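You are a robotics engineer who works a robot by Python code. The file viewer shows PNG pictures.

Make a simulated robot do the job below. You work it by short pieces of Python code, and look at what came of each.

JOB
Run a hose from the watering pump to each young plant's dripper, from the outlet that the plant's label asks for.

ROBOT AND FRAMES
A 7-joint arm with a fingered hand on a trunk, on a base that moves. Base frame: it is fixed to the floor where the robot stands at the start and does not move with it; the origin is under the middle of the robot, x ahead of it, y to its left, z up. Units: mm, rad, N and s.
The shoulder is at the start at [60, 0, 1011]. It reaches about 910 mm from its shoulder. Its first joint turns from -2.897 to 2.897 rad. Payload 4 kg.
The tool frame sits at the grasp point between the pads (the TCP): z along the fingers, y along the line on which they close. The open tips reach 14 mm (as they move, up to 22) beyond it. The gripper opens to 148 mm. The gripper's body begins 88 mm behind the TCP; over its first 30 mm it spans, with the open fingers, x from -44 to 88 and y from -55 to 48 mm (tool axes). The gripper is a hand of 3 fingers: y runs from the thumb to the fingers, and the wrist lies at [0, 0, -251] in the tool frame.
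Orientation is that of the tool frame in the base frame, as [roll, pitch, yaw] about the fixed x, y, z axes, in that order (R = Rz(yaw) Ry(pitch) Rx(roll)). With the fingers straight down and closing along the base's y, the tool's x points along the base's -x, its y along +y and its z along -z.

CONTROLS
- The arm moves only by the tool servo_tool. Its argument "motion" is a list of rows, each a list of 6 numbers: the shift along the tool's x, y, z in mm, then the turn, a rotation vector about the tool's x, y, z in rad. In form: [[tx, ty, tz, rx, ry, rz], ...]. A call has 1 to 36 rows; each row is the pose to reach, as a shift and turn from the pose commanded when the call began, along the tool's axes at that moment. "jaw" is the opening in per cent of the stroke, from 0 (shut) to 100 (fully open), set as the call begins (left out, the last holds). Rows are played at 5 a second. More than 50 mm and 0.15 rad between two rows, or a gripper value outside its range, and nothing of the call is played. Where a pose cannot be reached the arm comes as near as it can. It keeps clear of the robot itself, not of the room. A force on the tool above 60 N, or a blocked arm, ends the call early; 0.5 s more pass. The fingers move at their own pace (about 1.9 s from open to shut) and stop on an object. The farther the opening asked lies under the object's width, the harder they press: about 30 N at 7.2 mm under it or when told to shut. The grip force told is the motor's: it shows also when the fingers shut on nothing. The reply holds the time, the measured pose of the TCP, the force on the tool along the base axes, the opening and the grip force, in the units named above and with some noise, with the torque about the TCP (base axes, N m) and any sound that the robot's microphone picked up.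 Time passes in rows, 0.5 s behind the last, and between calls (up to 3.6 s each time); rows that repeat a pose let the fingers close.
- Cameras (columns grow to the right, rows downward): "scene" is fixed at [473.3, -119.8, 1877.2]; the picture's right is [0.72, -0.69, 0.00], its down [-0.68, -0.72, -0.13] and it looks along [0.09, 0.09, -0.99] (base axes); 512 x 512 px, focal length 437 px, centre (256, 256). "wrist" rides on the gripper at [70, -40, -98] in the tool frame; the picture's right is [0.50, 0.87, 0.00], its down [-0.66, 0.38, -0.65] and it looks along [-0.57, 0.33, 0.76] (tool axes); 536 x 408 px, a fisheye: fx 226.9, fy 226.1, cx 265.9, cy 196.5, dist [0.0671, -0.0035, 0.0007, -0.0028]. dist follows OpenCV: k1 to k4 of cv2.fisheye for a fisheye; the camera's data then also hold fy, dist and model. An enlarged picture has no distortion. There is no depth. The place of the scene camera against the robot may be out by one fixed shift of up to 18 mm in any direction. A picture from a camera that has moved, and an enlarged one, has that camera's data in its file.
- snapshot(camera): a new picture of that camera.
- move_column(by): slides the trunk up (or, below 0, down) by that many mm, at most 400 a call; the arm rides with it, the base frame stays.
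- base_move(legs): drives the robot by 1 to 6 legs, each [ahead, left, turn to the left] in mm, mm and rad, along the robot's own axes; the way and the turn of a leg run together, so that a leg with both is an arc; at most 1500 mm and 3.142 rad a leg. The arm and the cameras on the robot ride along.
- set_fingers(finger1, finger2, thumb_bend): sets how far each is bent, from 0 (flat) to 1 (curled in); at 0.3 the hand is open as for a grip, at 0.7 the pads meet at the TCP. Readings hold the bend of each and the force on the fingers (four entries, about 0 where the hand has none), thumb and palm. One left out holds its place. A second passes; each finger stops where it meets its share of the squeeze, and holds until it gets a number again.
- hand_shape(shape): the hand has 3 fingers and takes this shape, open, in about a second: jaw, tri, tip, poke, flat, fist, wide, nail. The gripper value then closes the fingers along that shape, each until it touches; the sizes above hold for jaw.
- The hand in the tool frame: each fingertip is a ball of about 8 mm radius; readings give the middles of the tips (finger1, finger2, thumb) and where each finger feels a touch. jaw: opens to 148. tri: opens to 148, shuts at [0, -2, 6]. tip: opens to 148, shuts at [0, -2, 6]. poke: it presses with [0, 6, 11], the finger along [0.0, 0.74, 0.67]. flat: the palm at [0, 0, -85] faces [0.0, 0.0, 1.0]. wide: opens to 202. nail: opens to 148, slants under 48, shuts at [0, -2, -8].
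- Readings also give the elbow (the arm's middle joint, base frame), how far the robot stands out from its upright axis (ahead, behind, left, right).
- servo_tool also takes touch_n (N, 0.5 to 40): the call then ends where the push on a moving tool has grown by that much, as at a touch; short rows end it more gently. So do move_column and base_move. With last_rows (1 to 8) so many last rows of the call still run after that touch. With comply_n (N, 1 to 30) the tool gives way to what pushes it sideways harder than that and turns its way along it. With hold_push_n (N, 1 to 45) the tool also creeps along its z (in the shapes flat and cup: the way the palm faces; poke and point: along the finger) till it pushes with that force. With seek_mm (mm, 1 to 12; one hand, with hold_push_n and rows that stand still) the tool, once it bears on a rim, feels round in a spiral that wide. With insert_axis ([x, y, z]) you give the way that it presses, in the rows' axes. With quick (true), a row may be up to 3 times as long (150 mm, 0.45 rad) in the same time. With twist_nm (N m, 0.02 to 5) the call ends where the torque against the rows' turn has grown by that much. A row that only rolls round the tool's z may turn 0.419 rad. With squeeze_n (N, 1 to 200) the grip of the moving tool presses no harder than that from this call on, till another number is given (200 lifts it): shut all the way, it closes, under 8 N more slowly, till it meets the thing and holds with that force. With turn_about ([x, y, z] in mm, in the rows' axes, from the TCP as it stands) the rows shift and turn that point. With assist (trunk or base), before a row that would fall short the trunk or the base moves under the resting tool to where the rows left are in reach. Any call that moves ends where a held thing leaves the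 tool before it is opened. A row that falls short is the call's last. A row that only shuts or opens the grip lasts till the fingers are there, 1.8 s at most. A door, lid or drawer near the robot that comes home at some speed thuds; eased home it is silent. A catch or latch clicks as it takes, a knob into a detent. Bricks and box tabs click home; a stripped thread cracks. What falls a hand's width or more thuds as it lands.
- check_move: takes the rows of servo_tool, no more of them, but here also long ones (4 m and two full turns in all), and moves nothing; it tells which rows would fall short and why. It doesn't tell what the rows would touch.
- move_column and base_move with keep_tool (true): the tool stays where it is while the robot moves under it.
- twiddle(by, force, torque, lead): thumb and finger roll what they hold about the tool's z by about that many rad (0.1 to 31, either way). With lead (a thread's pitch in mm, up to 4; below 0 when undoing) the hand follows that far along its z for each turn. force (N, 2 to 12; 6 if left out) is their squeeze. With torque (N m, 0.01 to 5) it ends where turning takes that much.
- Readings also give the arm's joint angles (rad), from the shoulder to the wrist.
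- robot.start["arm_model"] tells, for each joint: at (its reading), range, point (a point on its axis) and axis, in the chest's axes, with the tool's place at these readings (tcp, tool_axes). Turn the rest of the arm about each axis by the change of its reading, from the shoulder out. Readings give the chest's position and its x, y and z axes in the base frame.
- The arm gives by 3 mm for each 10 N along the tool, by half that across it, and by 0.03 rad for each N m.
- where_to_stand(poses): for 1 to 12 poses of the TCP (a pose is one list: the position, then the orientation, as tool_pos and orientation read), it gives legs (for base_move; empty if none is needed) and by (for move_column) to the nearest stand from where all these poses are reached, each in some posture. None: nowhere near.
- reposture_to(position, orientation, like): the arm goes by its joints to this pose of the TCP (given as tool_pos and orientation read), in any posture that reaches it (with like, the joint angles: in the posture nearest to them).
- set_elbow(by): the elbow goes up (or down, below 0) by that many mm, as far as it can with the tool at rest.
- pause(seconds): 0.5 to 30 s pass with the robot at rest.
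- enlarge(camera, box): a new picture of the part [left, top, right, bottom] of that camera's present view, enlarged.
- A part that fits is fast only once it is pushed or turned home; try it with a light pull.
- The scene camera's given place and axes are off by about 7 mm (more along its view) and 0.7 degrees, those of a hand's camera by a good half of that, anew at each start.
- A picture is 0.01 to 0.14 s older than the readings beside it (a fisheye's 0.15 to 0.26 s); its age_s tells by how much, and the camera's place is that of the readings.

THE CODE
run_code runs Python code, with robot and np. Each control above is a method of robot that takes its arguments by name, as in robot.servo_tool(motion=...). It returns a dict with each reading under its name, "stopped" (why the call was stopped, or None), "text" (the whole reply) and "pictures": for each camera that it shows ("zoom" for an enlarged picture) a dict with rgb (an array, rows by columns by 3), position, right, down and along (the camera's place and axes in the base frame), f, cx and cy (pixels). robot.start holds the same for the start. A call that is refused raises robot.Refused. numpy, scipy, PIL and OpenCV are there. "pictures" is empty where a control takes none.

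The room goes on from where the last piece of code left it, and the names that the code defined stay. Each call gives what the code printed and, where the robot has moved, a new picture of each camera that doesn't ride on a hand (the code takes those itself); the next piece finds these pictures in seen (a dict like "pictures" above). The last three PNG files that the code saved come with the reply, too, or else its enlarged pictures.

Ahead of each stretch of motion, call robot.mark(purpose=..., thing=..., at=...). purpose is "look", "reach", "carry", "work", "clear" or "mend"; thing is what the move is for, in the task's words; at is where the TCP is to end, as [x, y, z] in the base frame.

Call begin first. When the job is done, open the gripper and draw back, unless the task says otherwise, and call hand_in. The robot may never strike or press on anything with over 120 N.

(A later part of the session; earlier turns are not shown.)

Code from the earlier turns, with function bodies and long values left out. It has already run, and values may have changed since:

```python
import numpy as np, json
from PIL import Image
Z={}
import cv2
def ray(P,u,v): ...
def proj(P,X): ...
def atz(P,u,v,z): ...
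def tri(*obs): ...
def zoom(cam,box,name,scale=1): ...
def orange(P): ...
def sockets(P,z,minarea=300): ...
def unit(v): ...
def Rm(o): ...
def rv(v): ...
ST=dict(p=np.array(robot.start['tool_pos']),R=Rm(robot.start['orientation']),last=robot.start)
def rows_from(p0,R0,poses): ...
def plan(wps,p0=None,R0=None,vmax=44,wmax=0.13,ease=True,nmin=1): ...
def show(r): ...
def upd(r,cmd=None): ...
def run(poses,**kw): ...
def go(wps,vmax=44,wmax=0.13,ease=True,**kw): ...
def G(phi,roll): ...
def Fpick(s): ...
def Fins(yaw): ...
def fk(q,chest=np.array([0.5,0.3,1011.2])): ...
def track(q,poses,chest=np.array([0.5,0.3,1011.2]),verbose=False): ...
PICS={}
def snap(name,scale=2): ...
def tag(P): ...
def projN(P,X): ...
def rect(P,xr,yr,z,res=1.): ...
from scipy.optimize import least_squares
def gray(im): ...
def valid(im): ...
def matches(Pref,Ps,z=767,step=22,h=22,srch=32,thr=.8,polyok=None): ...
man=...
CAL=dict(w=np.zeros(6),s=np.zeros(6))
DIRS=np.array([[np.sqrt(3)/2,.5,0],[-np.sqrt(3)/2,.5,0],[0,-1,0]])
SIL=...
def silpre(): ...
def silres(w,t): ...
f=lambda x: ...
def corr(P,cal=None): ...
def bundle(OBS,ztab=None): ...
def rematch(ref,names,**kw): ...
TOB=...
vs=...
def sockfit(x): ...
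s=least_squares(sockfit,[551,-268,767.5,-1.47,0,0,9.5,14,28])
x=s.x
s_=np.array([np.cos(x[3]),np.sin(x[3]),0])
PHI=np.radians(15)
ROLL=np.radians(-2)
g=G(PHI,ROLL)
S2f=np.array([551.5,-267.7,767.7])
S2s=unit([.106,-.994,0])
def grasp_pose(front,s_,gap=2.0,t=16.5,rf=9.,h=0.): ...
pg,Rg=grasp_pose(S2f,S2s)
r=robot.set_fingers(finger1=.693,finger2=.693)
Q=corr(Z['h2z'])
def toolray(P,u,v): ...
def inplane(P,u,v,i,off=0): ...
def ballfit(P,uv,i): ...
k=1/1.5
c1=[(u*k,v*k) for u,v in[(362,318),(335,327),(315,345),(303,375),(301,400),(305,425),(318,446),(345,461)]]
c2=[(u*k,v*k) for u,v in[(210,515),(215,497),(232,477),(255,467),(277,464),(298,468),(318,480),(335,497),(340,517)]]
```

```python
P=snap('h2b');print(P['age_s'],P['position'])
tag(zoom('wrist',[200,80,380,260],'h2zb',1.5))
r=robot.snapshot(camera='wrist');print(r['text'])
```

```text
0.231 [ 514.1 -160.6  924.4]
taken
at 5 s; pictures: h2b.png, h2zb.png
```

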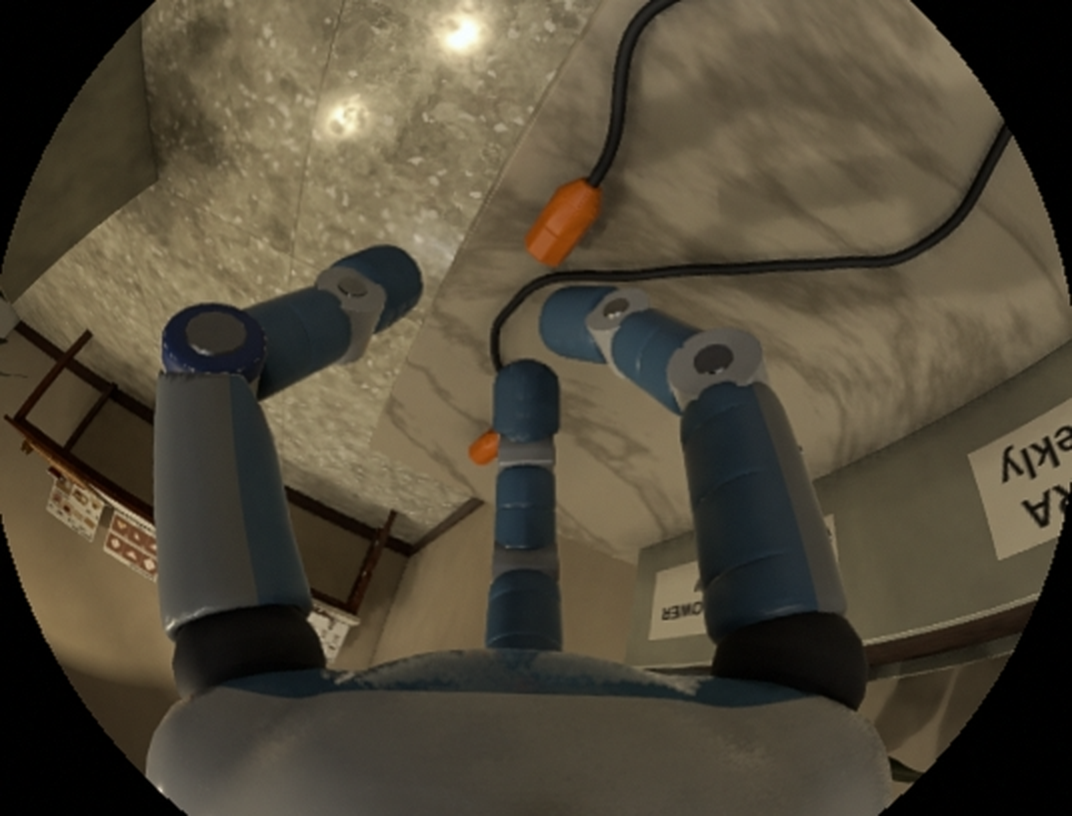

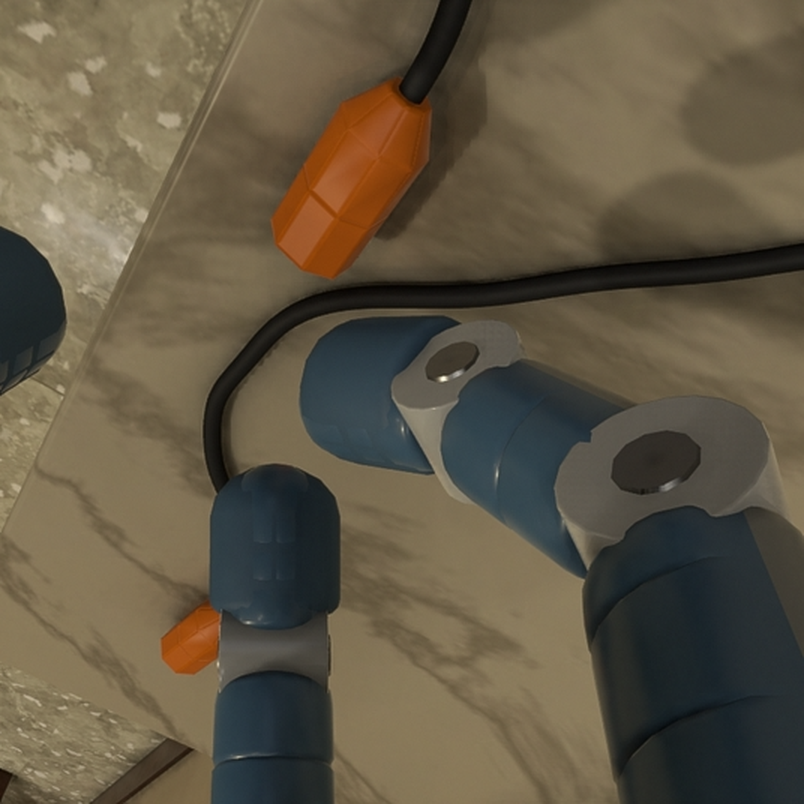

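```python
import copy
CALJ=copy.deepcopy(CAL)
_sil=silres
silres=lambda w,t:np.zeros(1)
PT2=bundle(TOB+[(v,n,.4) for n,v in man.items()]); CALW=copy.deepcopy(CAL)
print(PT2['s2frontT'],PT2['s2tapT'])
silres=_sil
def ballfit(P,uv,i,r0):
    rs=[toolray(P,u,v) for u,v in uv]
    f=lambda x:[np.linalg.norm(np.cross(DIRS[i]*x[0]+[0,0,x[1]]-o,d))-x[2] for o,d in rs]+[(x[2]-10.5)*.5]
    return least_squares(f,[r0,6,10]).x
for nm,c in(('joint',CALJ),('world',CALW),('nominal',dict(w=np.zeros(6),s=np.zeros(6),z=760))):
    CAL.update(copy.deepcopy(c));print(nm)
    print(' f1',ballfit(SIL[3][0],SIL[3][3],0,82),ballfit(SIL[0][0],SIL[0][3],0,41),ballfit(Z['h2z'],c1,0,12))
    print(' th',ballfit(SIL[5][0],SIL[5][3],2,82),ballfit(SIL[2][0],SIL[2][3],2,41))
    print(' f2',ballfit(SIL[4][0],SIL[4][3],1,82),ballfit(SIL[1][0],SIL[1][3],1,41),ballfit(Z['h2z'],c2,1,12))
CAL.update(copy.deepcopy(CALJ))
```

```text
wrist [-5.998  3.73  -0.527] [ 8.247  3.913 -3.322] sd [2.318 1.512 4.847] [1.542 1.431 5.292]
scene [ -3.09    1.801 -11.768] [ 5.141 -9.057  4.596] table 759.8681735277439 5.2677799052834935 tip [ 1.   0.  10.5  1.   0. ] rms 0.1946466264932348
[[-0.006  0.056 -0.026  0.601  0.371  0.616]
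 [ 0.016 -0.062  0.041 -0.241  0.853 -0.648]]
(array([ 550.068, -268.087,  778.334]), array([0.089, 0.089])) (array([ 546.993, -240.268,  778.779]), array([0.183, 0.183]))
joint
 f1 [82.612  2.96  11.451] [43.19   7.337 10.445] [16.211  8.48  10.442]
 th [82.939  3.101 11.582] [43.043  6.978 10.415]
 f2 [81.072  4.462 10.398] [41.001  4.348 10.303] [15.799  6.785 10.499]
world
 f1 [82.281  4.376 11.661] [42.002  8.716 10.605] [14.537  9.781 10.598]
 th [83.954  1.346 11.467] [44.526  5.302 10.331]
 f2 [ 33.821 -27.614   7.413] [  2.301 -32.103   7.576] [-14.938 -31.722   7.814]
nominal
 f1 [89.154 12.646 12.511] [45.413 17.551 11.318] [15.668 18.833 11.342]
 th [91.387 11.233 12.409] [48.163 15.034 11.095]
 f2 [ 20.221 -32.563   6.975] [ -6.727 -34.54    7.47 ] [-21.146 -31.257   7.87 ]
at 5 s; pictures: none, as the robot has not moved
```

```python
def bias(): return np.array(ST['last']['tool_pos'])-ST['p']
pg,Rg=grasp_pose(S2f,S2s)
b_=bias()
ps=plan([(pg-b_+[0,0,11],Rg)],vmax=22)
r=run(ps+[ps[-1]])
P=snap('h3')
tag(zoom('wrist',[190,90,330,230],'h3z',1.5))
Q=corr(Z['h3z']);print([proj(Q,Q['pt']+Q['Rt']@t)*1.5 for t in Q['tips']])
```

```text
time: 6.0
tool_pos: [564.4, -247.3, 784.8]
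orientation: [3.108, 0.264, 1.677]
contact_force: [-0.1, 0.3, -0.3]
ft_torque: [0.03, -0.03, -0.01]
opening: 31.5
grip_force: 0.0
shape: fingers
bend: [0.69, 0.69, 0.52]
finger forces: [0.0, 0.0, 0.0, 0.1, 0.0, 0.0]
fingertips: [[9.0, 4.7, 6.1], [-8.4, 5.9, 6.3], [0.1, -41.3, 6.2]]
joint angles: [-0.017, 0.862, -0.565, 1.552, 0.316, 0.682, -0.686]
elbow: [335.2, -16.4, 1205.8]
joints allow a turn about the tool's z of: [4.189, -3.142]
trunk travel left (down, up): [-446.0, 144.0]
robot x, y, heading: [-0.3, -2.0, -0.002]
stands out: [608.0, 285.0, 318.0, 286.0]
chest position: [0.7, 0.3, 1010.7]
chest axes: [[1.0, 0.0, -0.0002], [0.0, 1.0, 0.0], [0.0002, 0.0, 1.0]]
meas-cmd [ 0.016  0.596 -1.149] [-0.002  0.001 -0.   ]
[array([505.12 , 467.339]), array([431.699, 583.861]), array([ 47.727, 329.97 ])]
at 6 s; pictures: scene, h3.png, h3z.png
```

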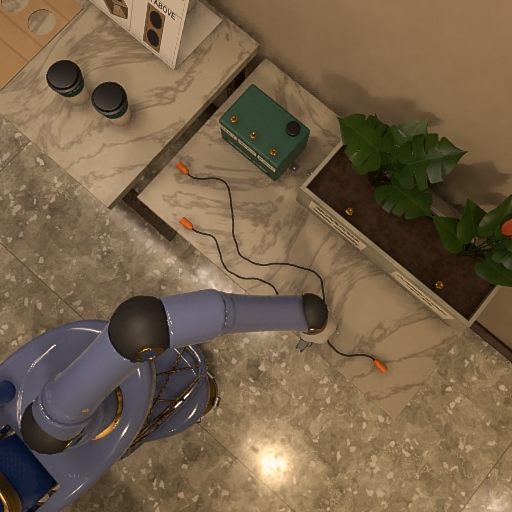

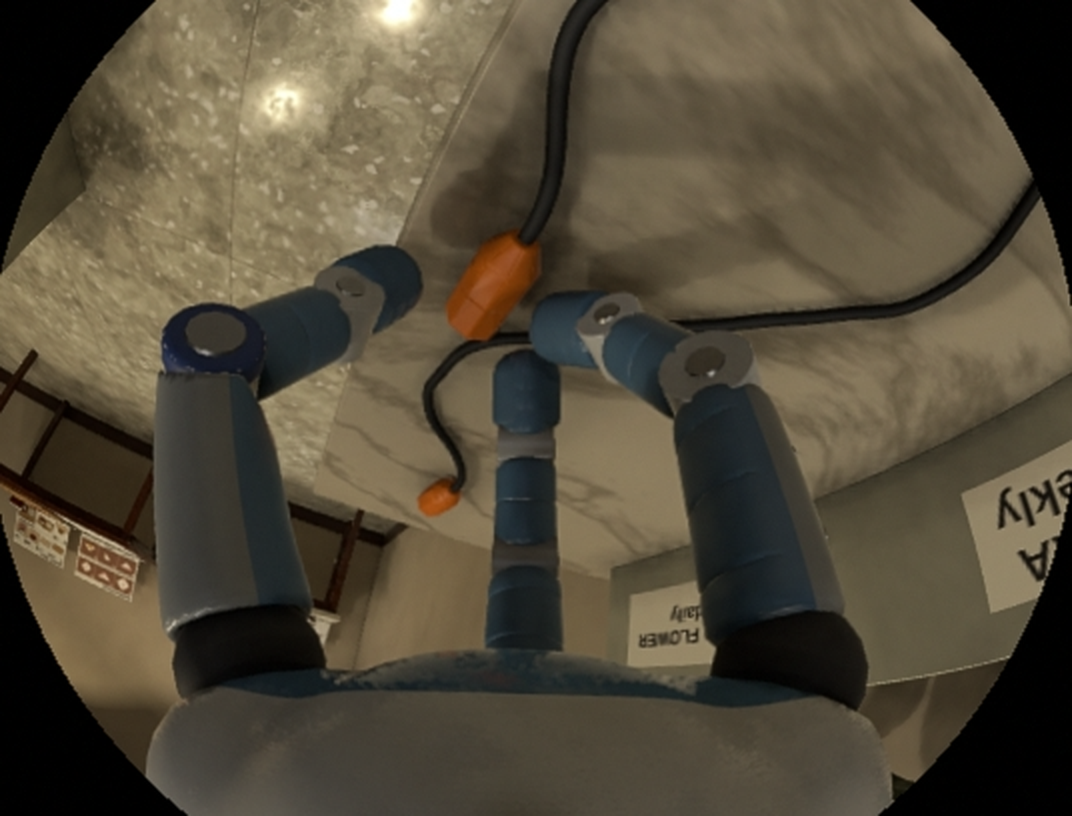

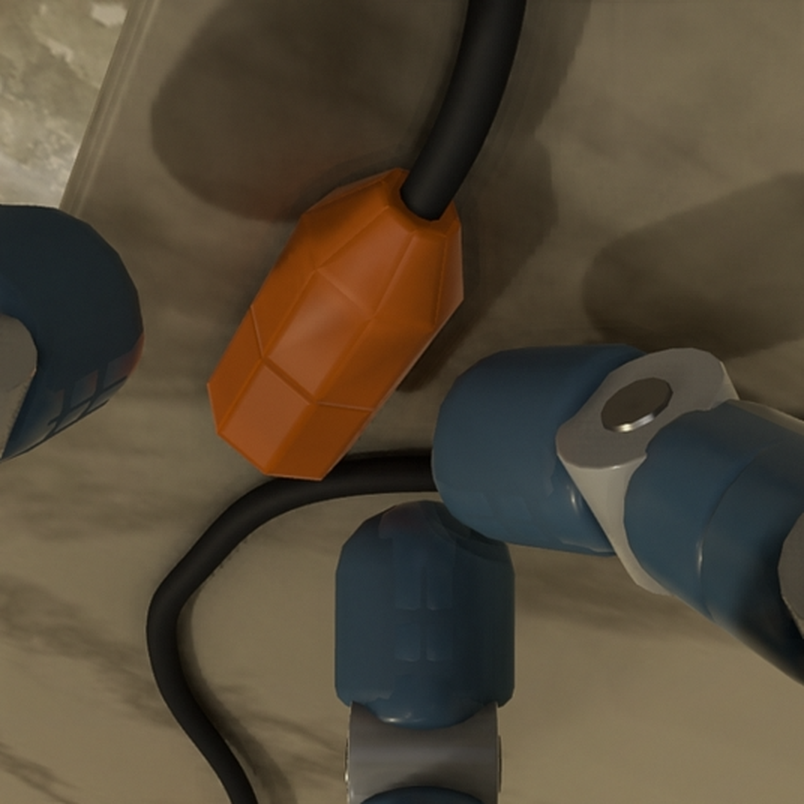

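```python
k=1/1.5
H=Z['h3z']
for n,(u,v) in dict(s2seamT=(315,402),s2seamL=(264,357),s2frontT=(262,473),s2frontL=(217,432),s2tapT=(371,317),s2tapL=(317,270)).items(): man[n].append((H,u*k,v*k))
man['mBR'].append((PICS['h3'],961/2,494/2));man['mTR'].append((PICS['h3'],991/2,611/2));man['fBR'].append((PICS['h3'],630/2,593/2));man['fTR'].append((PICS['h3'],628/2,667/2))
for n,b in dict(h3a=[280,10,420,150],h3b=[370,20,510,160],h3c=[170,170,350,290]).items(): tag(zoom('wrist',b,n))
TOB+=rematch('h1a',['h3a','h3b'],srch=8,h=16,step=18,thr=.8)+rematch('wb',['h3a','h3b','h3c'],srch=8,h=16,step=20,thr=.8)
PTS=bundle(TOB+[(v,n,.4) for n,v in man.items()])
for n in('s2seamT','s2frontT','s2tapT','s2frontL','mBR','mon'):print(n,*PTS[n])
def fitverts(P,vs,x0,ontable=True,scale=1.5):
    Q=corr(P)
    def f(x):
        front=x[:3];s_=np.array([np.cos(x[3])*np.cos(x[4]),np.sin(x[3])*np.cos(x[4]),np.sin(x[4])]);l=unit(np.cross([0,0,1],s_));up=np.cross(s_,l);res=[]
        for j,t in enumerate([0,x[7],x[8]]):
            for k_,uv in vs[j].items():
                a=x[5]+k_*np.pi/4;X=front-s_*t+x[6]*(np.cos(a)*up-np.sin(a)*l);res+=list(proj(Q,X)-np.array(uv)/scale)
        res.append((front[2]-s_[2]*14-x[6]-CAL['z'])*10);return np.array(res)
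    s=least_squares(f,x0);print(s.x,np.sqrt(np.mean(s.fun**2)));return s.x
x=fitverts(H,[{2:(207,385),1:(217,432),0:(262,473),-1:(321,479)},{2:(250,310),1:(264,357),0:(315,402),-1:(375,410)},{2:(302,217),1:(317,270),0:(371,317),-1:(435,329),-2:(464,297)}],[551,-268,767.5,-1.47,0,0,9.5,14,28])
print(grasp_pose(x[:3],[np.cos(x[3]),np.sin(x[3]),0],rf=10)[0],ST['last']['tool_pos'])
Image.fromarray(H['rgb']).save('tmp.png')
```

```text
wrist [-5.949  5.729  0.904] [ 8.625  3.794 -2.03 ] sd [0.793 0.527 1.466] [1.477 1.307 2.244]
scene [-0.573  4.739 -8.517] [ 4.65  -8.552  3.559] table 755.9144140281135 1.7712927224441768 tip [ 1.838  0.122 10.68   0.984 -0.424] rms 0.26638932266126314
[[-0.101 -0.019 -0.019  0.778  0.326  0.693]
 [ 0.383  2.238 -1.214 -0.025  0.815 -0.411]
 [-0.248 -2.093  3.165  0.01   0.462 -0.316]]
s2seamT [ 551.05  -251.899  776.32 ] [0.564 0.562 1.018 0.878]
s2frontT [ 552.336 -266.843  774.234] [0.185 0.076 0.167]
s2tapT [ 549.256 -238.776  774.913] [0.265 0.121 0.148]
s2frontL [ 545.708 -267.144  771.852] [0.103 0.233 0.081 0.218]
mBR [ 778.012 -179.807  786.197] [0.246 0.509 0.693 0.959]
mon [796.001 -92.243 897.902] [0.172 0.172]
[ 551.631 -261.572  764.93    -1.463    0.006   -0.013    8.935   13.236
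   26.531] 0.9731191076908293
[ 563.809 -242.145  772.079] [564.4, -247.3, 784.8]
at 6 s; pictures: h3b.png, h3c.png, tmp.png
```

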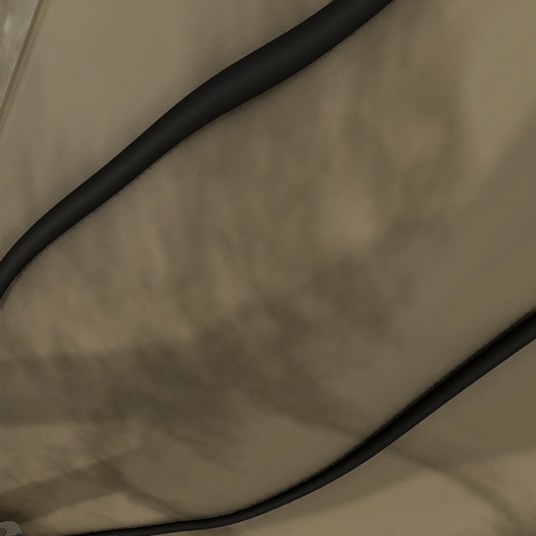

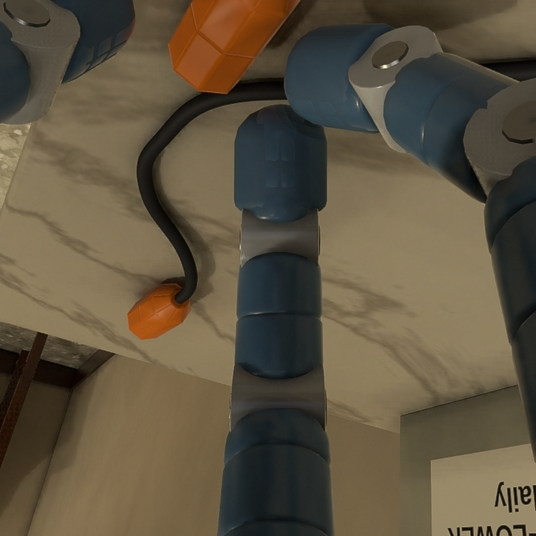

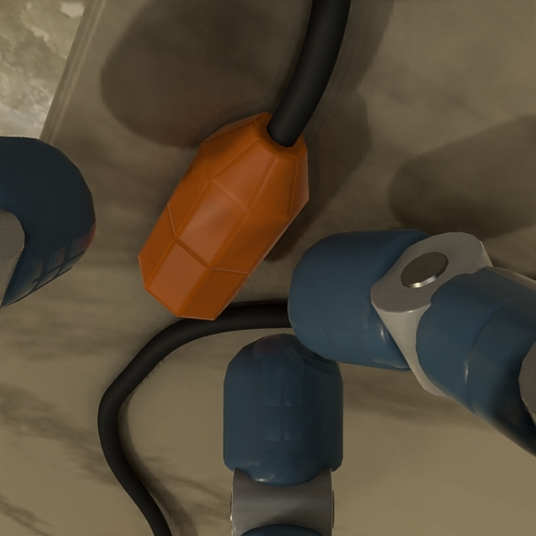

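```python
r=robot.pause(seconds=.5);show(r);upd(r)
P=snap('h4')
tag(zoom('wrist',[190,90,330,230],'h4z',1.5))
```

```text
time: 6.5
tool_pos: [564.3, -247.3, 785.2]
orientation: [3.106, 0.263, 1.677]
contact_force: [-0.9, 0.7, -0.4]
mean force: [0.27, 0.11, -0.06]
ft_torque: [-0.02, 0.02, -0.03]
opening: 31.5
grip_force: 0.1
shape: fingers
bend: [0.69, 0.69, 0.52]
finger forces: [0.1, 0.0, 0.1, 0.0, 0.0, 0.0]
fingertips: [[9.0, 4.7, 6.1], [-8.4, 5.9, 6.3], [0.1, -41.3, 6.2]]
joint angles: [-0.017, 0.86, -0.565, 1.553, 0.316, 0.682, -0.688]
elbow: [336.6, -13.2, 1207.4]
trunk travel left (down, up): [-446.0, 144.0]
robot x, y, heading: [-0.3, -2.0, -0.002]
stands out: [608.0, 285.0, 318.0, 286.0]
chest position: [0.6, 0.3, 1010.7]
chest axes: [[1.0, 0.0, -0.0001], [0.0, 1.0, 0.0], [0.0001, 0.0, 1.0]]
meas-cmd [-0.084  0.596 -0.749] [-0.001 -0.001  0.   ]
at 7 s; pictures: scene, h4.png, h4z.png
```

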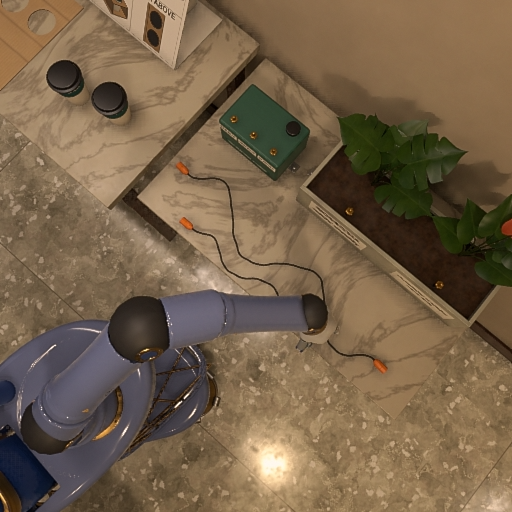

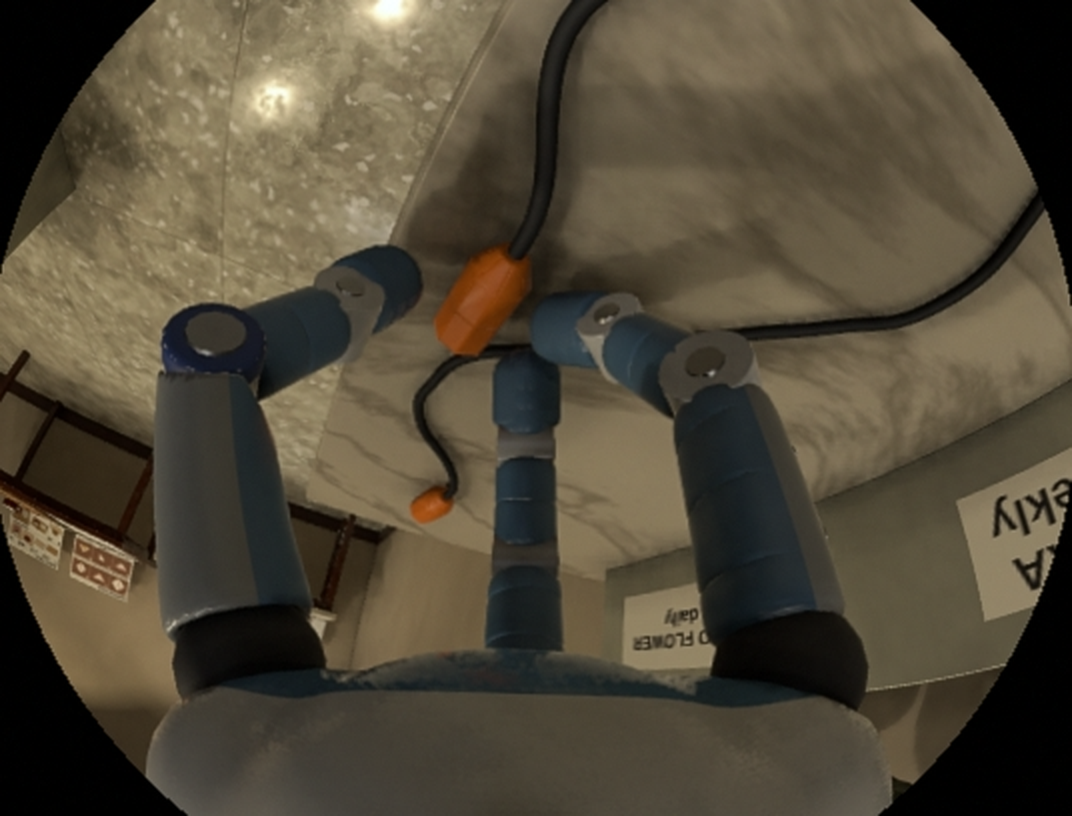

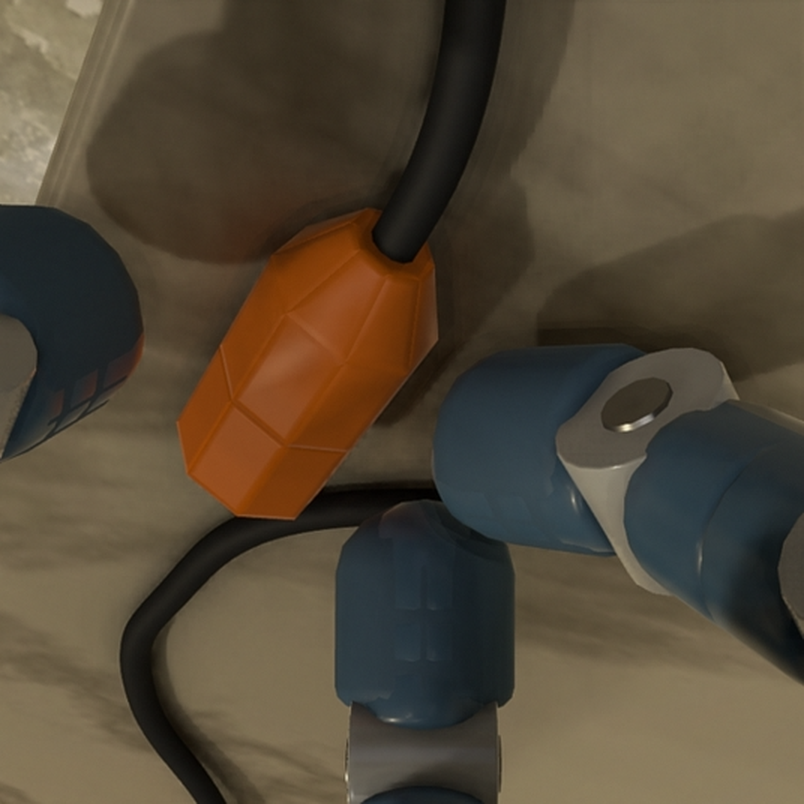

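```python
stale=tuple(PICS['h3']['tool_pos'])
isst=lambda o:'R' in o[0] and tuple(o[0]['tool_pos'])==stale
for n in man: man[n]=[o for o in man[n] if not isst(o)]
TOB=[t for t in TOB if not any(isst(o) for o in t[0])]
CAL.update(copy.deepcopy(CALJ))
H=Z['h4z']
for n,(u,v) in dict(s2seamT=(285,445),s2seamL=(233,401),s2frontT=(235,514),s2frontL=(188,474),s2tapT=(341,362),s2tapL=(285,315)).items(): man[n].append((H,u*k,v*k))
man['mBR'].append((PICS['h4'],957/2,502/2));man['mTR'].append((PICS['h4'],985/2,620/2));man['fBR'].append((PICS['h4'],625/2,597/2));man['fTR'].append((PICS['h4'],622/2,670/2))
for n,b in dict(h4a=[280,10,420,150],h4b=[370,20,510,160],h4c=[170,170,350,290]).items(): tag(zoom('wrist',b,n))
TOB+=rematch('h1a',['h4a','h4b'],srch=8,h=16,step=18,thr=.8)+rematch('wb',['h4a','h4b','h4c'],srch=8,h=16,step=20,thr=.8)
SIL.append((H,0,9.9,[(u*k,v*k) for u,v in[(500,350),(472,363),(447,390),(435,425),(431,462),(437,490),(452,515)]]))
SIL.append((H,1,9.9,[(u*k,v*k) for u,v in[(336,570),(343,545),(365,520),(390,507),(420,500),(514,570)]]))
SP=silpre()
PTS=bundle(TOB+[(v,n,.4) for n,v in man.items()])
for n in('s2seamT','s2frontT','s2tapT','s2frontL','mBR','mon','wk','dl'):print(n,*PTS[n])
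x=fitverts(H,[{2:(177,425),1:(188,474),0:(235,514),-1:(294,519)},{2:(219,350),1:(233,401),0:(285,445),-1:(347,451)},{2:(272,257),1:(285,315),0:(341,362),-1:(408,371),-2:(438,338)}],[551,-268,767.5,-1.47,0,0,9.5,14,28])
print(grasp_pose(x[:3],[np.cos(x[3]),np.sin(x[3]),0],rf=10)[0],ST['last']['tool_pos'])
```

```text
wrist [-5.074  5.118 -0.656] [ 8.184  3.536 -2.249] sd [0.562 0.44  1.224] [1.411 1.259 2.073]
scene [-3.178  3.451 -8.009] [ 5.154 -9.995  3.167] table 758.5171429557449 1.183131923973287 tip [ 2.621  0.504 10.761  2.091 -0.517] rms 0.22551893249074875
[[ 0.161 -0.036  0.098  0.624  0.191  0.346]
 [-0.24   0.322 -0.284  0.298  1.278 -1.138]
 [ 0.081 -0.289  0.171 -0.393  0.225  0.507]]
s2seamT [ 549.828 -252.449  778.955] [0.517 0.563 0.976 0.799]
s2frontT [ 551.1   -267.193  777.271] [0.131 0.073 0.109]
s2tapT [ 548.096 -239.299  777.474] [0.205 0.143 0.062]
s2frontL [ 544.439 -267.638  774.732] [0.084 0.082 0.199 0.2  ]
mBR [ 776.525 -180.308  788.721] [0.372 0.307 0.61  0.474]
mon [794.308 -93.186 900.358] [0.187 0.187]
wk [764.154 196.212 887.659] [0.023 0.023]
dl [757.307 257.689 887.968] [0.215 0.215]
[ 551.078 -267.078  767.72    -1.462   -0.009   -0.021    9.328   14.12
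   28.369] 0.8377709011271731
[ 563.224 -247.631  774.682] [564.3, -247.3, 785.2]
at 7 s; pictures: h4a.png, h4b.png, h4c.png
```

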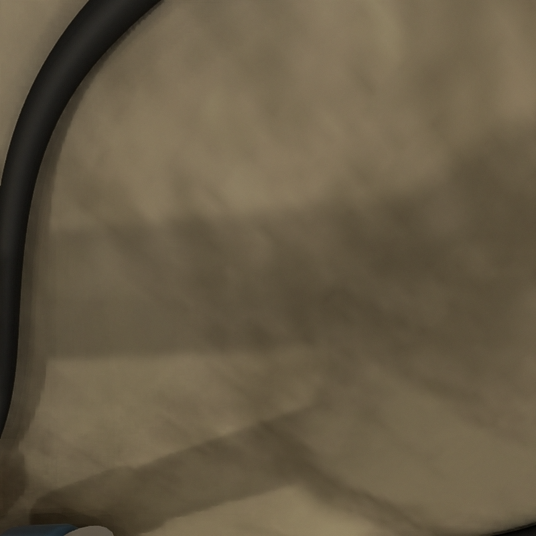

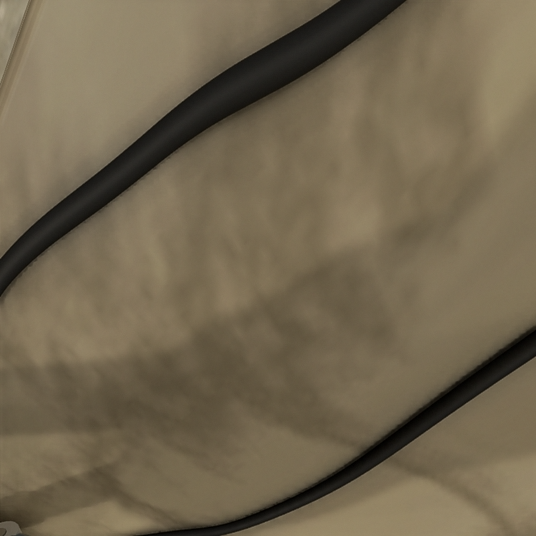

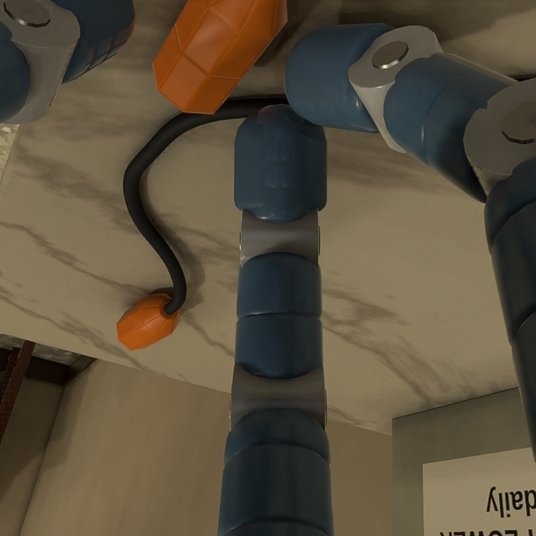

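```python
p0=ST['p'].copy();R0=ST['R'].copy()
dz=[3,6,8,9.2,10.2,11.2,12.2,13.2,14.2]
poses=[(p0+np.array([-1.0,-.3,0])*min(1,d/6)-[0,0,d],R0) for d in dz]
r=run(poses,touch_n=2.0)
```

```text
time: 8.2
tool_pos: [563.5, -248.2, 776.2]
orientation: [3.106, 0.263, 1.677]
contact_force: [0.1, -1.0, 1.1]
ft_torque: [0.04, -0.03, -0.02]
opening: 31.1
grip_force: 0.9
shape: fingers
bend: [0.69, 0.69, 0.52]
finger forces: [1.1, 0.0, 0.0, 0.0, 0.0, 0.0]
fingertips: [[8.6, 4.9, 5.2], [-8.4, 5.9, 6.3], [0.1, -41.3, 6.2]]
touch: [[8.7, -0.6, 15.1], -, -]
joint angles: [-0.01, 0.874, -0.557, 1.555, 0.319, 0.665, -0.688]
elbow: [341.5, -16.2, 1203.1]
joints allow a turn about the tool's z of: [4.189, -3.142]
trunk travel left (down, up): [-446.0, 144.0]
robot x, y, heading: [-0.3, -2.0, -0.002]
stands out: [607.0, 285.0, 318.0, 286.0]
chest position: [0.5, 0.3, 1010.7]
chest axes: [[1.0, -0.0001, 0.0], [0.0001, 1.0, 0.0], [0.0, 0.0, 1.0]]
stopped in row 6: the force on the tool changed by as much as was asked; the commanded pose now lies on the row's line, as far along as the tool got
meas-cmd [0. 0. 0.] [0. 0. 0.]
at 8 s; pictures: scene
```

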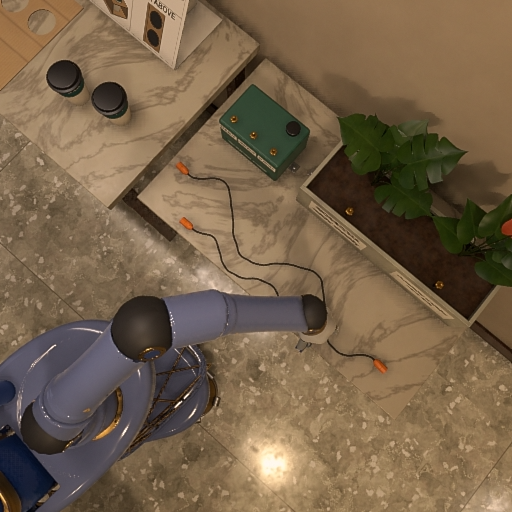

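```python
r=robot.set_fingers(thumb_bend=.7);show(r);upd(r)
P=snap('h5')
tag(zoom('wrist',[190,100,330,240],'h5z',1.5))
```

```text
time: 9.5
tool_pos: [561.7, -248.5, 782.3]
orientation: [3.117, 0.265, 1.678]
contact_force: [-2.2, 0.0, 13.6]
mean force: [-3.03, 0.14, 9.2]
ft_torque: [-0.09, 0.42, -0.01]
opening: 16.2
grip_force: 18.0
shape: fingers
bend: [0.69, 0.68, 0.69]
finger forces: [6.8, 3.7, 0.1, 0.0, 24.3, 0.1]
fingertips: [[6.8, 7.1, 5.5], [-11.3, 6.0, 5.4], [-0.1, -22.7, 12.5]]
touch: [[8.4, 1.3, 7.0], [-10.9, 1.4, 13.2], [3.4, -21.9, 16.7]]
joint angles: [-0.016, 0.871, -0.565, 1.548, 0.311, 0.684, -0.684]
elbow: [339.2, -15.3, 1204.1]
trunk travel left (down, up): [-446.0, 144.0]
robot x, y, heading: [-0.3, -2.0, -0.002]
stands out: [606.0, 285.0, 318.0, 289.0]
chest position: [-0.9, 0.3, 1011.2]
chest axes: [[1.0, 0.0, 0.0009], [0.0, 1.0, -0.0004], [-0.0009, 0.0004, 1.0]]
meas-cmd [-1.8 -0.3  6.1] [-0.003  0.01  -0.002]
at 10 s; pictures: scene, h5.png, h5z.png
```

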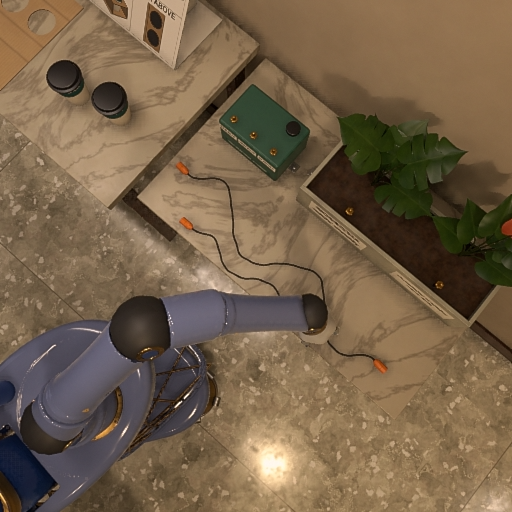

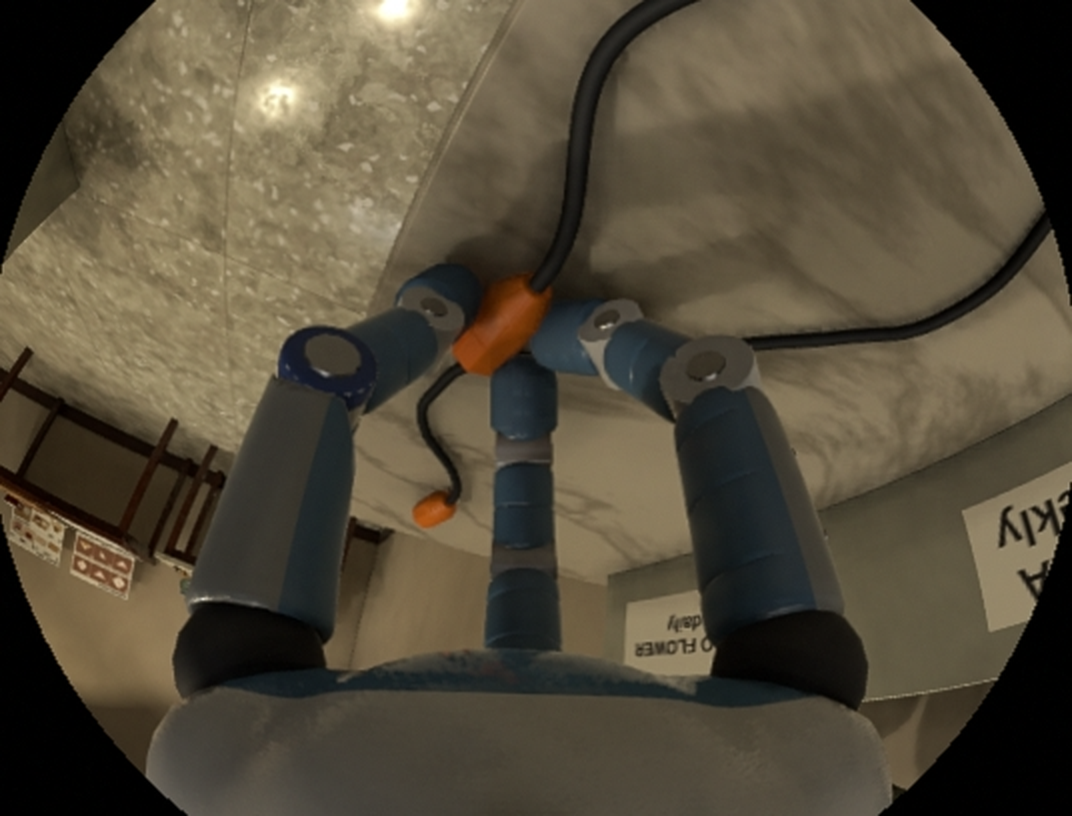

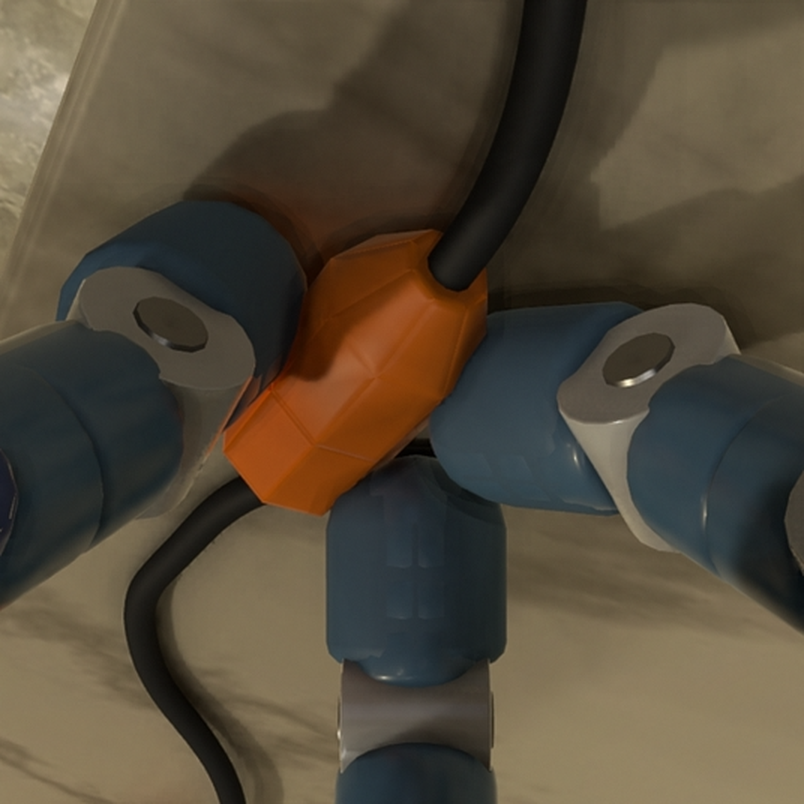

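```python
MON=PTS['mon'][0].copy()
robot.mark(purpose='carry',thing='short hose, dripper end, to the monstera dripper',at=(MON+[0,0,5]).tolist())
p0=ST['p'].copy();R0=ST['R'].copy()
poses=[(p0+[0,0,d],R0) for d in(4,9,16,26,36,42,44,44.5)]
r=run(poses)
P=snap('h6')
tag(zoom('wrist',[190,100,330,240],'h6z',1.5))
```

```text
time: 12.1
tool_pos: [562.1, -248.7, 819.6]
orientation: [3.107, 0.263, 1.677]
contact_force: [-0.6, 0.0, 0.5]
ft_torque: [0.02, 0.02, -0.01]
opening: 15.8
grip_force: 12.3
shape: fingers
bend: [0.67, 0.68, 0.69]
finger forces: [7.5, 5.2, 0.0, 0.0, 12.6, 0.0]
fingertips: [[10.2, 4.9, 7.9], [-11.8, 5.8, 5.0], [-0.3, -22.4, 12.4]]
touch: [[10.1, -0.3, 8.8], [-13.3, 1.5, 13.2], [0.3, -18.3, 13.2]]
joint angles: [-0.026, 0.799, -0.585, 1.543, 0.283, 0.747, -0.679]
elbow: [326.2, -11.7, 1221.9]
joints allow a turn about the tool's z of: [4.189, -3.142]
trunk travel left (down, up): [-446.0, 144.0]
robot x, y, heading: [-0.3, -2.0, -0.002]
stands out: [607.0, 285.0, 318.0, 292.0]
chest position: [0.5, 0.5, 1009.7]
chest axes: [[1.0, 0.0, -0.0001], [0.0, 1.0, 0.0], [0.0001, 0.0, 1.0]]
meas-cmd [-1.4 -0.5 -1.1] [-0.     0.001 -0.   ]
at 12 s; pictures: scene, h6.png, h6z.png
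```

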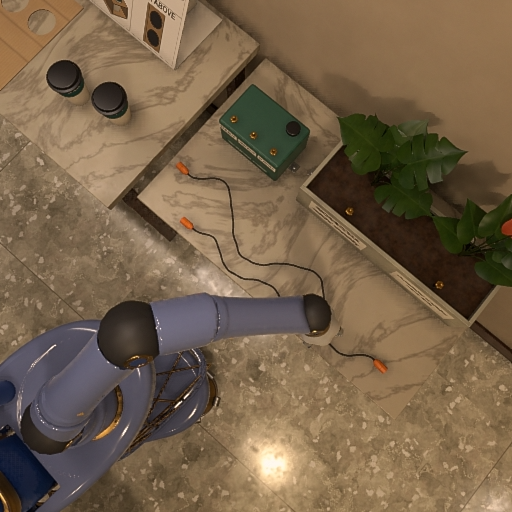

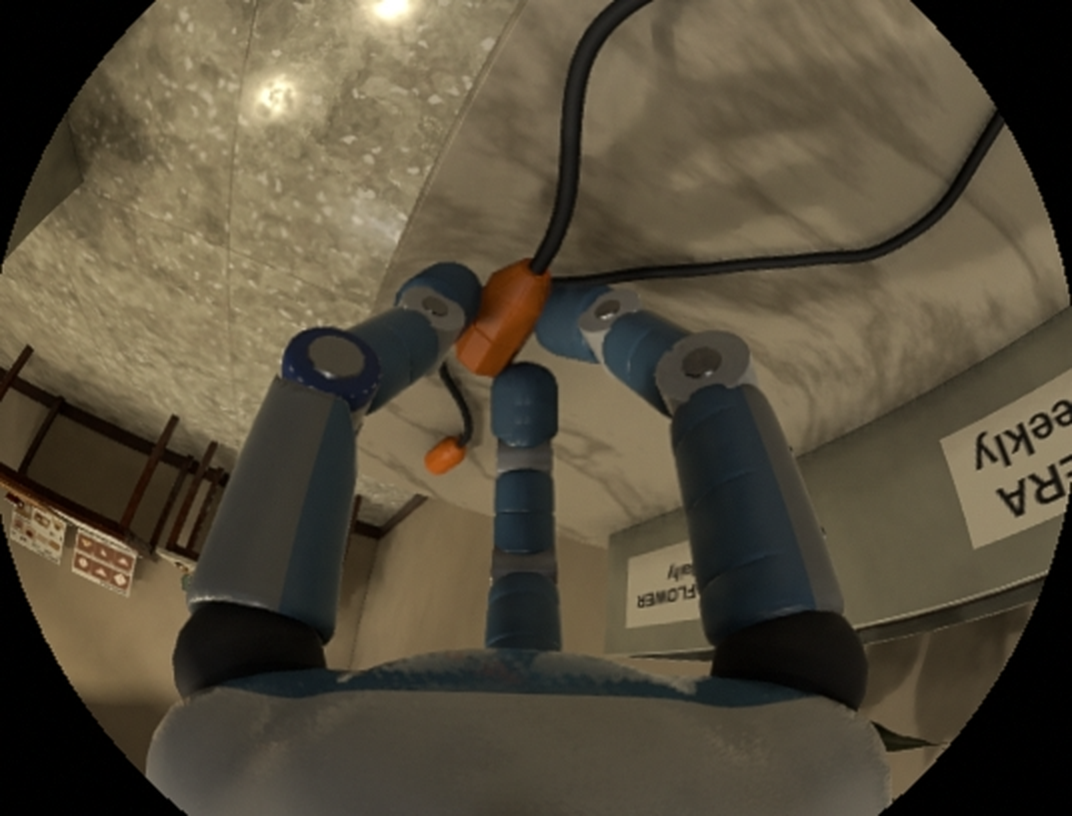

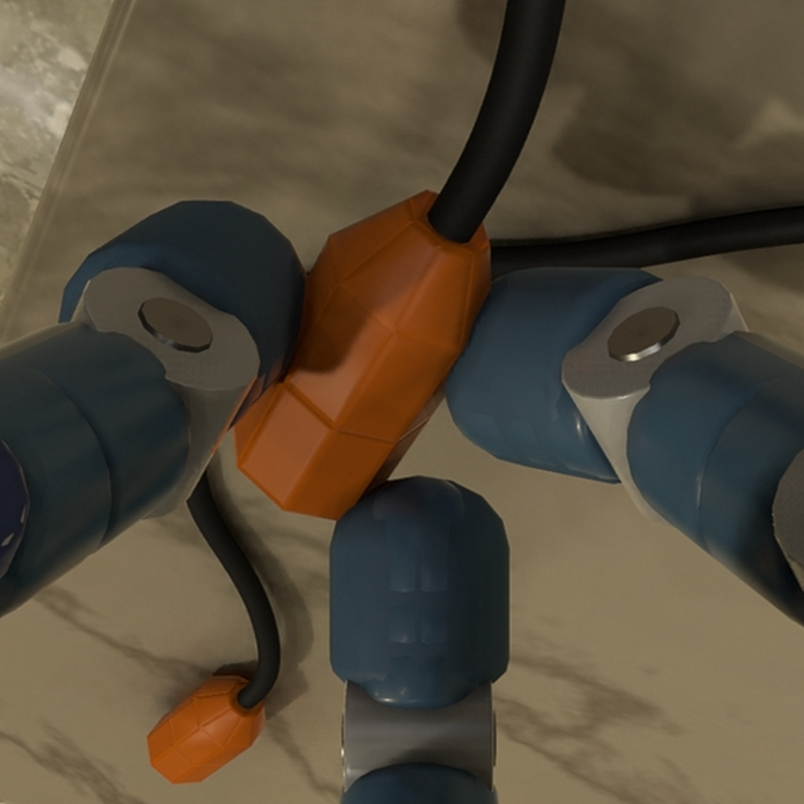

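```python
RC,T1,T2,T3=9.38,13.9,28.0,37.0
def toolcam(P):
    Q=corr(P);C=dict(Q);C['position']=Q['Rt'].T@(Q['position']-Q['pt'])
    for k_ in('right','down','along'):C[k_]=Q['Rt'].T@Q[k_]
    return C
def sockframe(x):
    a=np.array([np.cos(x[3])*np.cos(x[4]),np.sin(x[3])*np.cos(x[4]),np.sin(x[4])]) # back direction
    b=unit(np.cross([0,0,1],a));c=np.cross(a,b);return a,b,c
def vert(x,t,k_,R=None):
    a,b,c=sockframe(x);an=x[5]+k_*np.pi/4;return x[:3]+a*t+(RC if R is None else R)*(-np.cos(an)*c-np.sin(an)*b)
def inhand(P,vs,back=None,x0=None,scale=1.5):
    C=toolcam(P)
    def f(x):
        res=[]
        for j,t in enumerate([0,T1,T2]):
            for k_,uv in vs[j].items():res+=list(proj(C,vert(x,t,k_))-np.array(uv)/scale)
        if back:res+=list(.5*(proj(C,vert(x,T3,0,0))-np.array(back)/scale))
        return np.array(res)
    s=least_squares(f,x0 if x0 is not None else[-16,-9,14,0,-.26,0],loss='soft_l1');x=s.x
    print('front',x[:3],'back dir',sockframe(x)[0],'angles deg',np.degrees(x[3:]),'rms',np.sqrt(np.mean(s.fun**2)),'sd',np.sqrt(np.diag(np.linalg.inv(s.jac.T@s.jac))));return x
def overlay(P,x,name,scale=1.5):
    C=toolcam(P);im=cv2.resize(P['rgb'],None,fx=scale,fy=scale,interpolation=cv2.INTER_CUBIC).copy()
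    for t in(0,T1,T2):
        for k_ in range(-2,3):
            u=proj(C,vert(x,t,k_))*scale;cv2.circle(im,(int(u[0]),int(u[1])),3,(0,255,0),-1)
    Image.fromarray(im).save(name+'.png')
xh=inhand(Z['h6z'],[{2:(235,432),1:(239,468),0:(283,510),-1:(337,519)},{1:(283,385),0:(334,429),-1:(397,440)},{2:(329,237),0:(395,332),-1:(463,345)}],back=(451,222))
a,b,c=sockframe(xh)
for t in ST['last']['fingertips']+[[10.1,-0.3,8.8],[-13.3,1.5,13.2],[0.3,-18.3,13.2]]:
    d=np.array(t)-xh[:3];print(np.array([d@a,d@b,d@c]))
overlay(Z['h6z'],xh,'ov')
```

```text
front [-15.495  -7.759  17.595] back dir [ 0.994 -0.035 -0.107] angles deg [-2.004 -6.154  5.596] rms 1.9850056417372521 sd [0.754 0.283 0.89  0.009 0.016 0.017]
[26.131 13.55  -6.934]
[  4.551  13.68  -12.177]
[ 16.164 -14.1    -3.482]
[26.116  8.35  -6.03 ]
[ 2.331  9.331 -4.169]
[16.532 -9.982 -2.638]
at 12 s; pictures: ov.png
```

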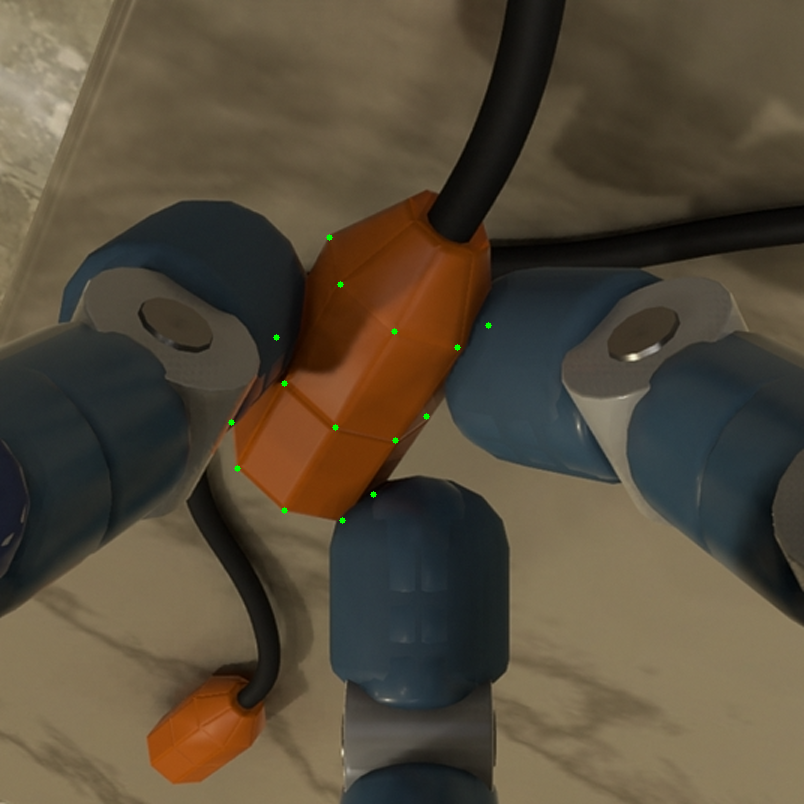

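```python
robot.mark(purpose='mend',thing='short hose, dripper end: grip it farther back',at=[562,-245,776])
ROLL=np.radians(2);g=G(PHI,ROLL);Rg=Fpick(S2s)@g
p0=ST['p'].copy();R0=ST['R'].copy()
cen=p0+R0@np.array([0,-8.3,15.5])
p1=cen-Rg@np.array([0,-8.3,15.5]); p1[2]=787.5
poses=plan([(p1,Rg)],vmax=12)+[(p1-[0,0,d],Rg) for d in(1,2,3,4)]
r=run(poses,touch_n=1.5)
r=robot.set_fingers(thumb_bend=.55,finger1=.70,finger2=.70);show(r);upd(r)
r=robot.pause(seconds=.5);upd(r);print(r['fingertips'],r['tool_pos'])
P=snap('h7')
tag(zoom('wrist',[190,90,330,230],'h7z',1.5))
```

```text
time: 15.0
tool_pos: [565.0, -249.1, 784.4]
orientation: [-3.107, 0.258, 1.672]
contact_force: [0.4, 0.2, 0.5]
ft_torque: [0.02, -0.04, 0.0]
opening: 16.2
grip_force: 13.1
shape: fingers
bend: [0.68, 0.67, 0.69]
finger forces: [7.1, 6.0, 0.0, 0.0, 12.9, 0.1]
fingertips: [[8.6, 4.4, 6.1], [-12.1, 4.3, 6.1], [0.7, -23.5, 13.7]]
touch: [[9.2, -0.5, 9.2], [-14.1, -0.3, 14.2], [0.1, -18.9, 14.5]]
joint angles: [-0.016, 0.909, -0.576, 1.464, 0.279, 0.789, -0.632]
elbow: [343.7, -14.6, 1194.8]
joints allow a turn about the tool's z of: [4.189, -3.142]
trunk travel left (down, up): [-446.0, 144.0]
robot x, y, heading: [-0.3, -2.0, -0.002]
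stands out: [624.0, 285.0, 318.0, 291.0]
chest position: [0.5, 0.5, 1009.7]
chest axes: [[1.0, 0.0, -0.0001], [0.0, 1.0, 0.0], [0.0001, 0.0, 1.0]]
meas-cmd [ 0.396 -0.847  0.9  ] [ 0.004  0.    -0.005]
time: 16.2
tool_pos: [565.1, -249.1, 784.3]
orientation: [-3.107, 0.258, 1.672]
contact_force: [0.7, 0.1, -0.1]
mean force: [-0.4, 0.07, 0.06]
ft_torque: [-0.01, 0.02, -0.01]
opening: 26.1
grip_force: 0.1
shape: fingers
bend: [0.7, 0.69, 0.55]
finger forces: [0.0, 0.1, 0.0, 0.0, 0.0, 0.0]
fingertips: [[7.1, 2.8, 5.9], [-8.0, 4.4, 6.4], [-0.1, -37.0, 5.9]]
joint angles: [-0.016, 0.909, -0.576, 1.464, 0.279, 0.789, -0.632]
elbow: [343.7, -14.6, 1194.8]
trunk travel left (down, up): [-446.0, 144.0]
robot x, y, heading: [-0.3, -2.0, -0.002]
stands out: [624.0, 285.0, 318.0, 287.0]
chest position: [0.5, 0.5, 1009.7]
chest axes: [[1.0, 0.0, -0.0001], [0.0, 1.0, 0.0], [0.0001, 0.0, 1.0]]
meas-cmd [ 0.496 -0.847  0.8  ] [ 0.004  0.    -0.005]
meas-cmd [ 0.496 -0.847  0.8  ] [ 0.004  0.    -0.005]
[[7.1, 2.8, 5.9], [-8.0, 4.4, 6.4], [-0.3, -35.7, 5.9]] [565.1, -249.1, 784.3]
at 17 s; pictures: scene, h7.png, h7z.png
```

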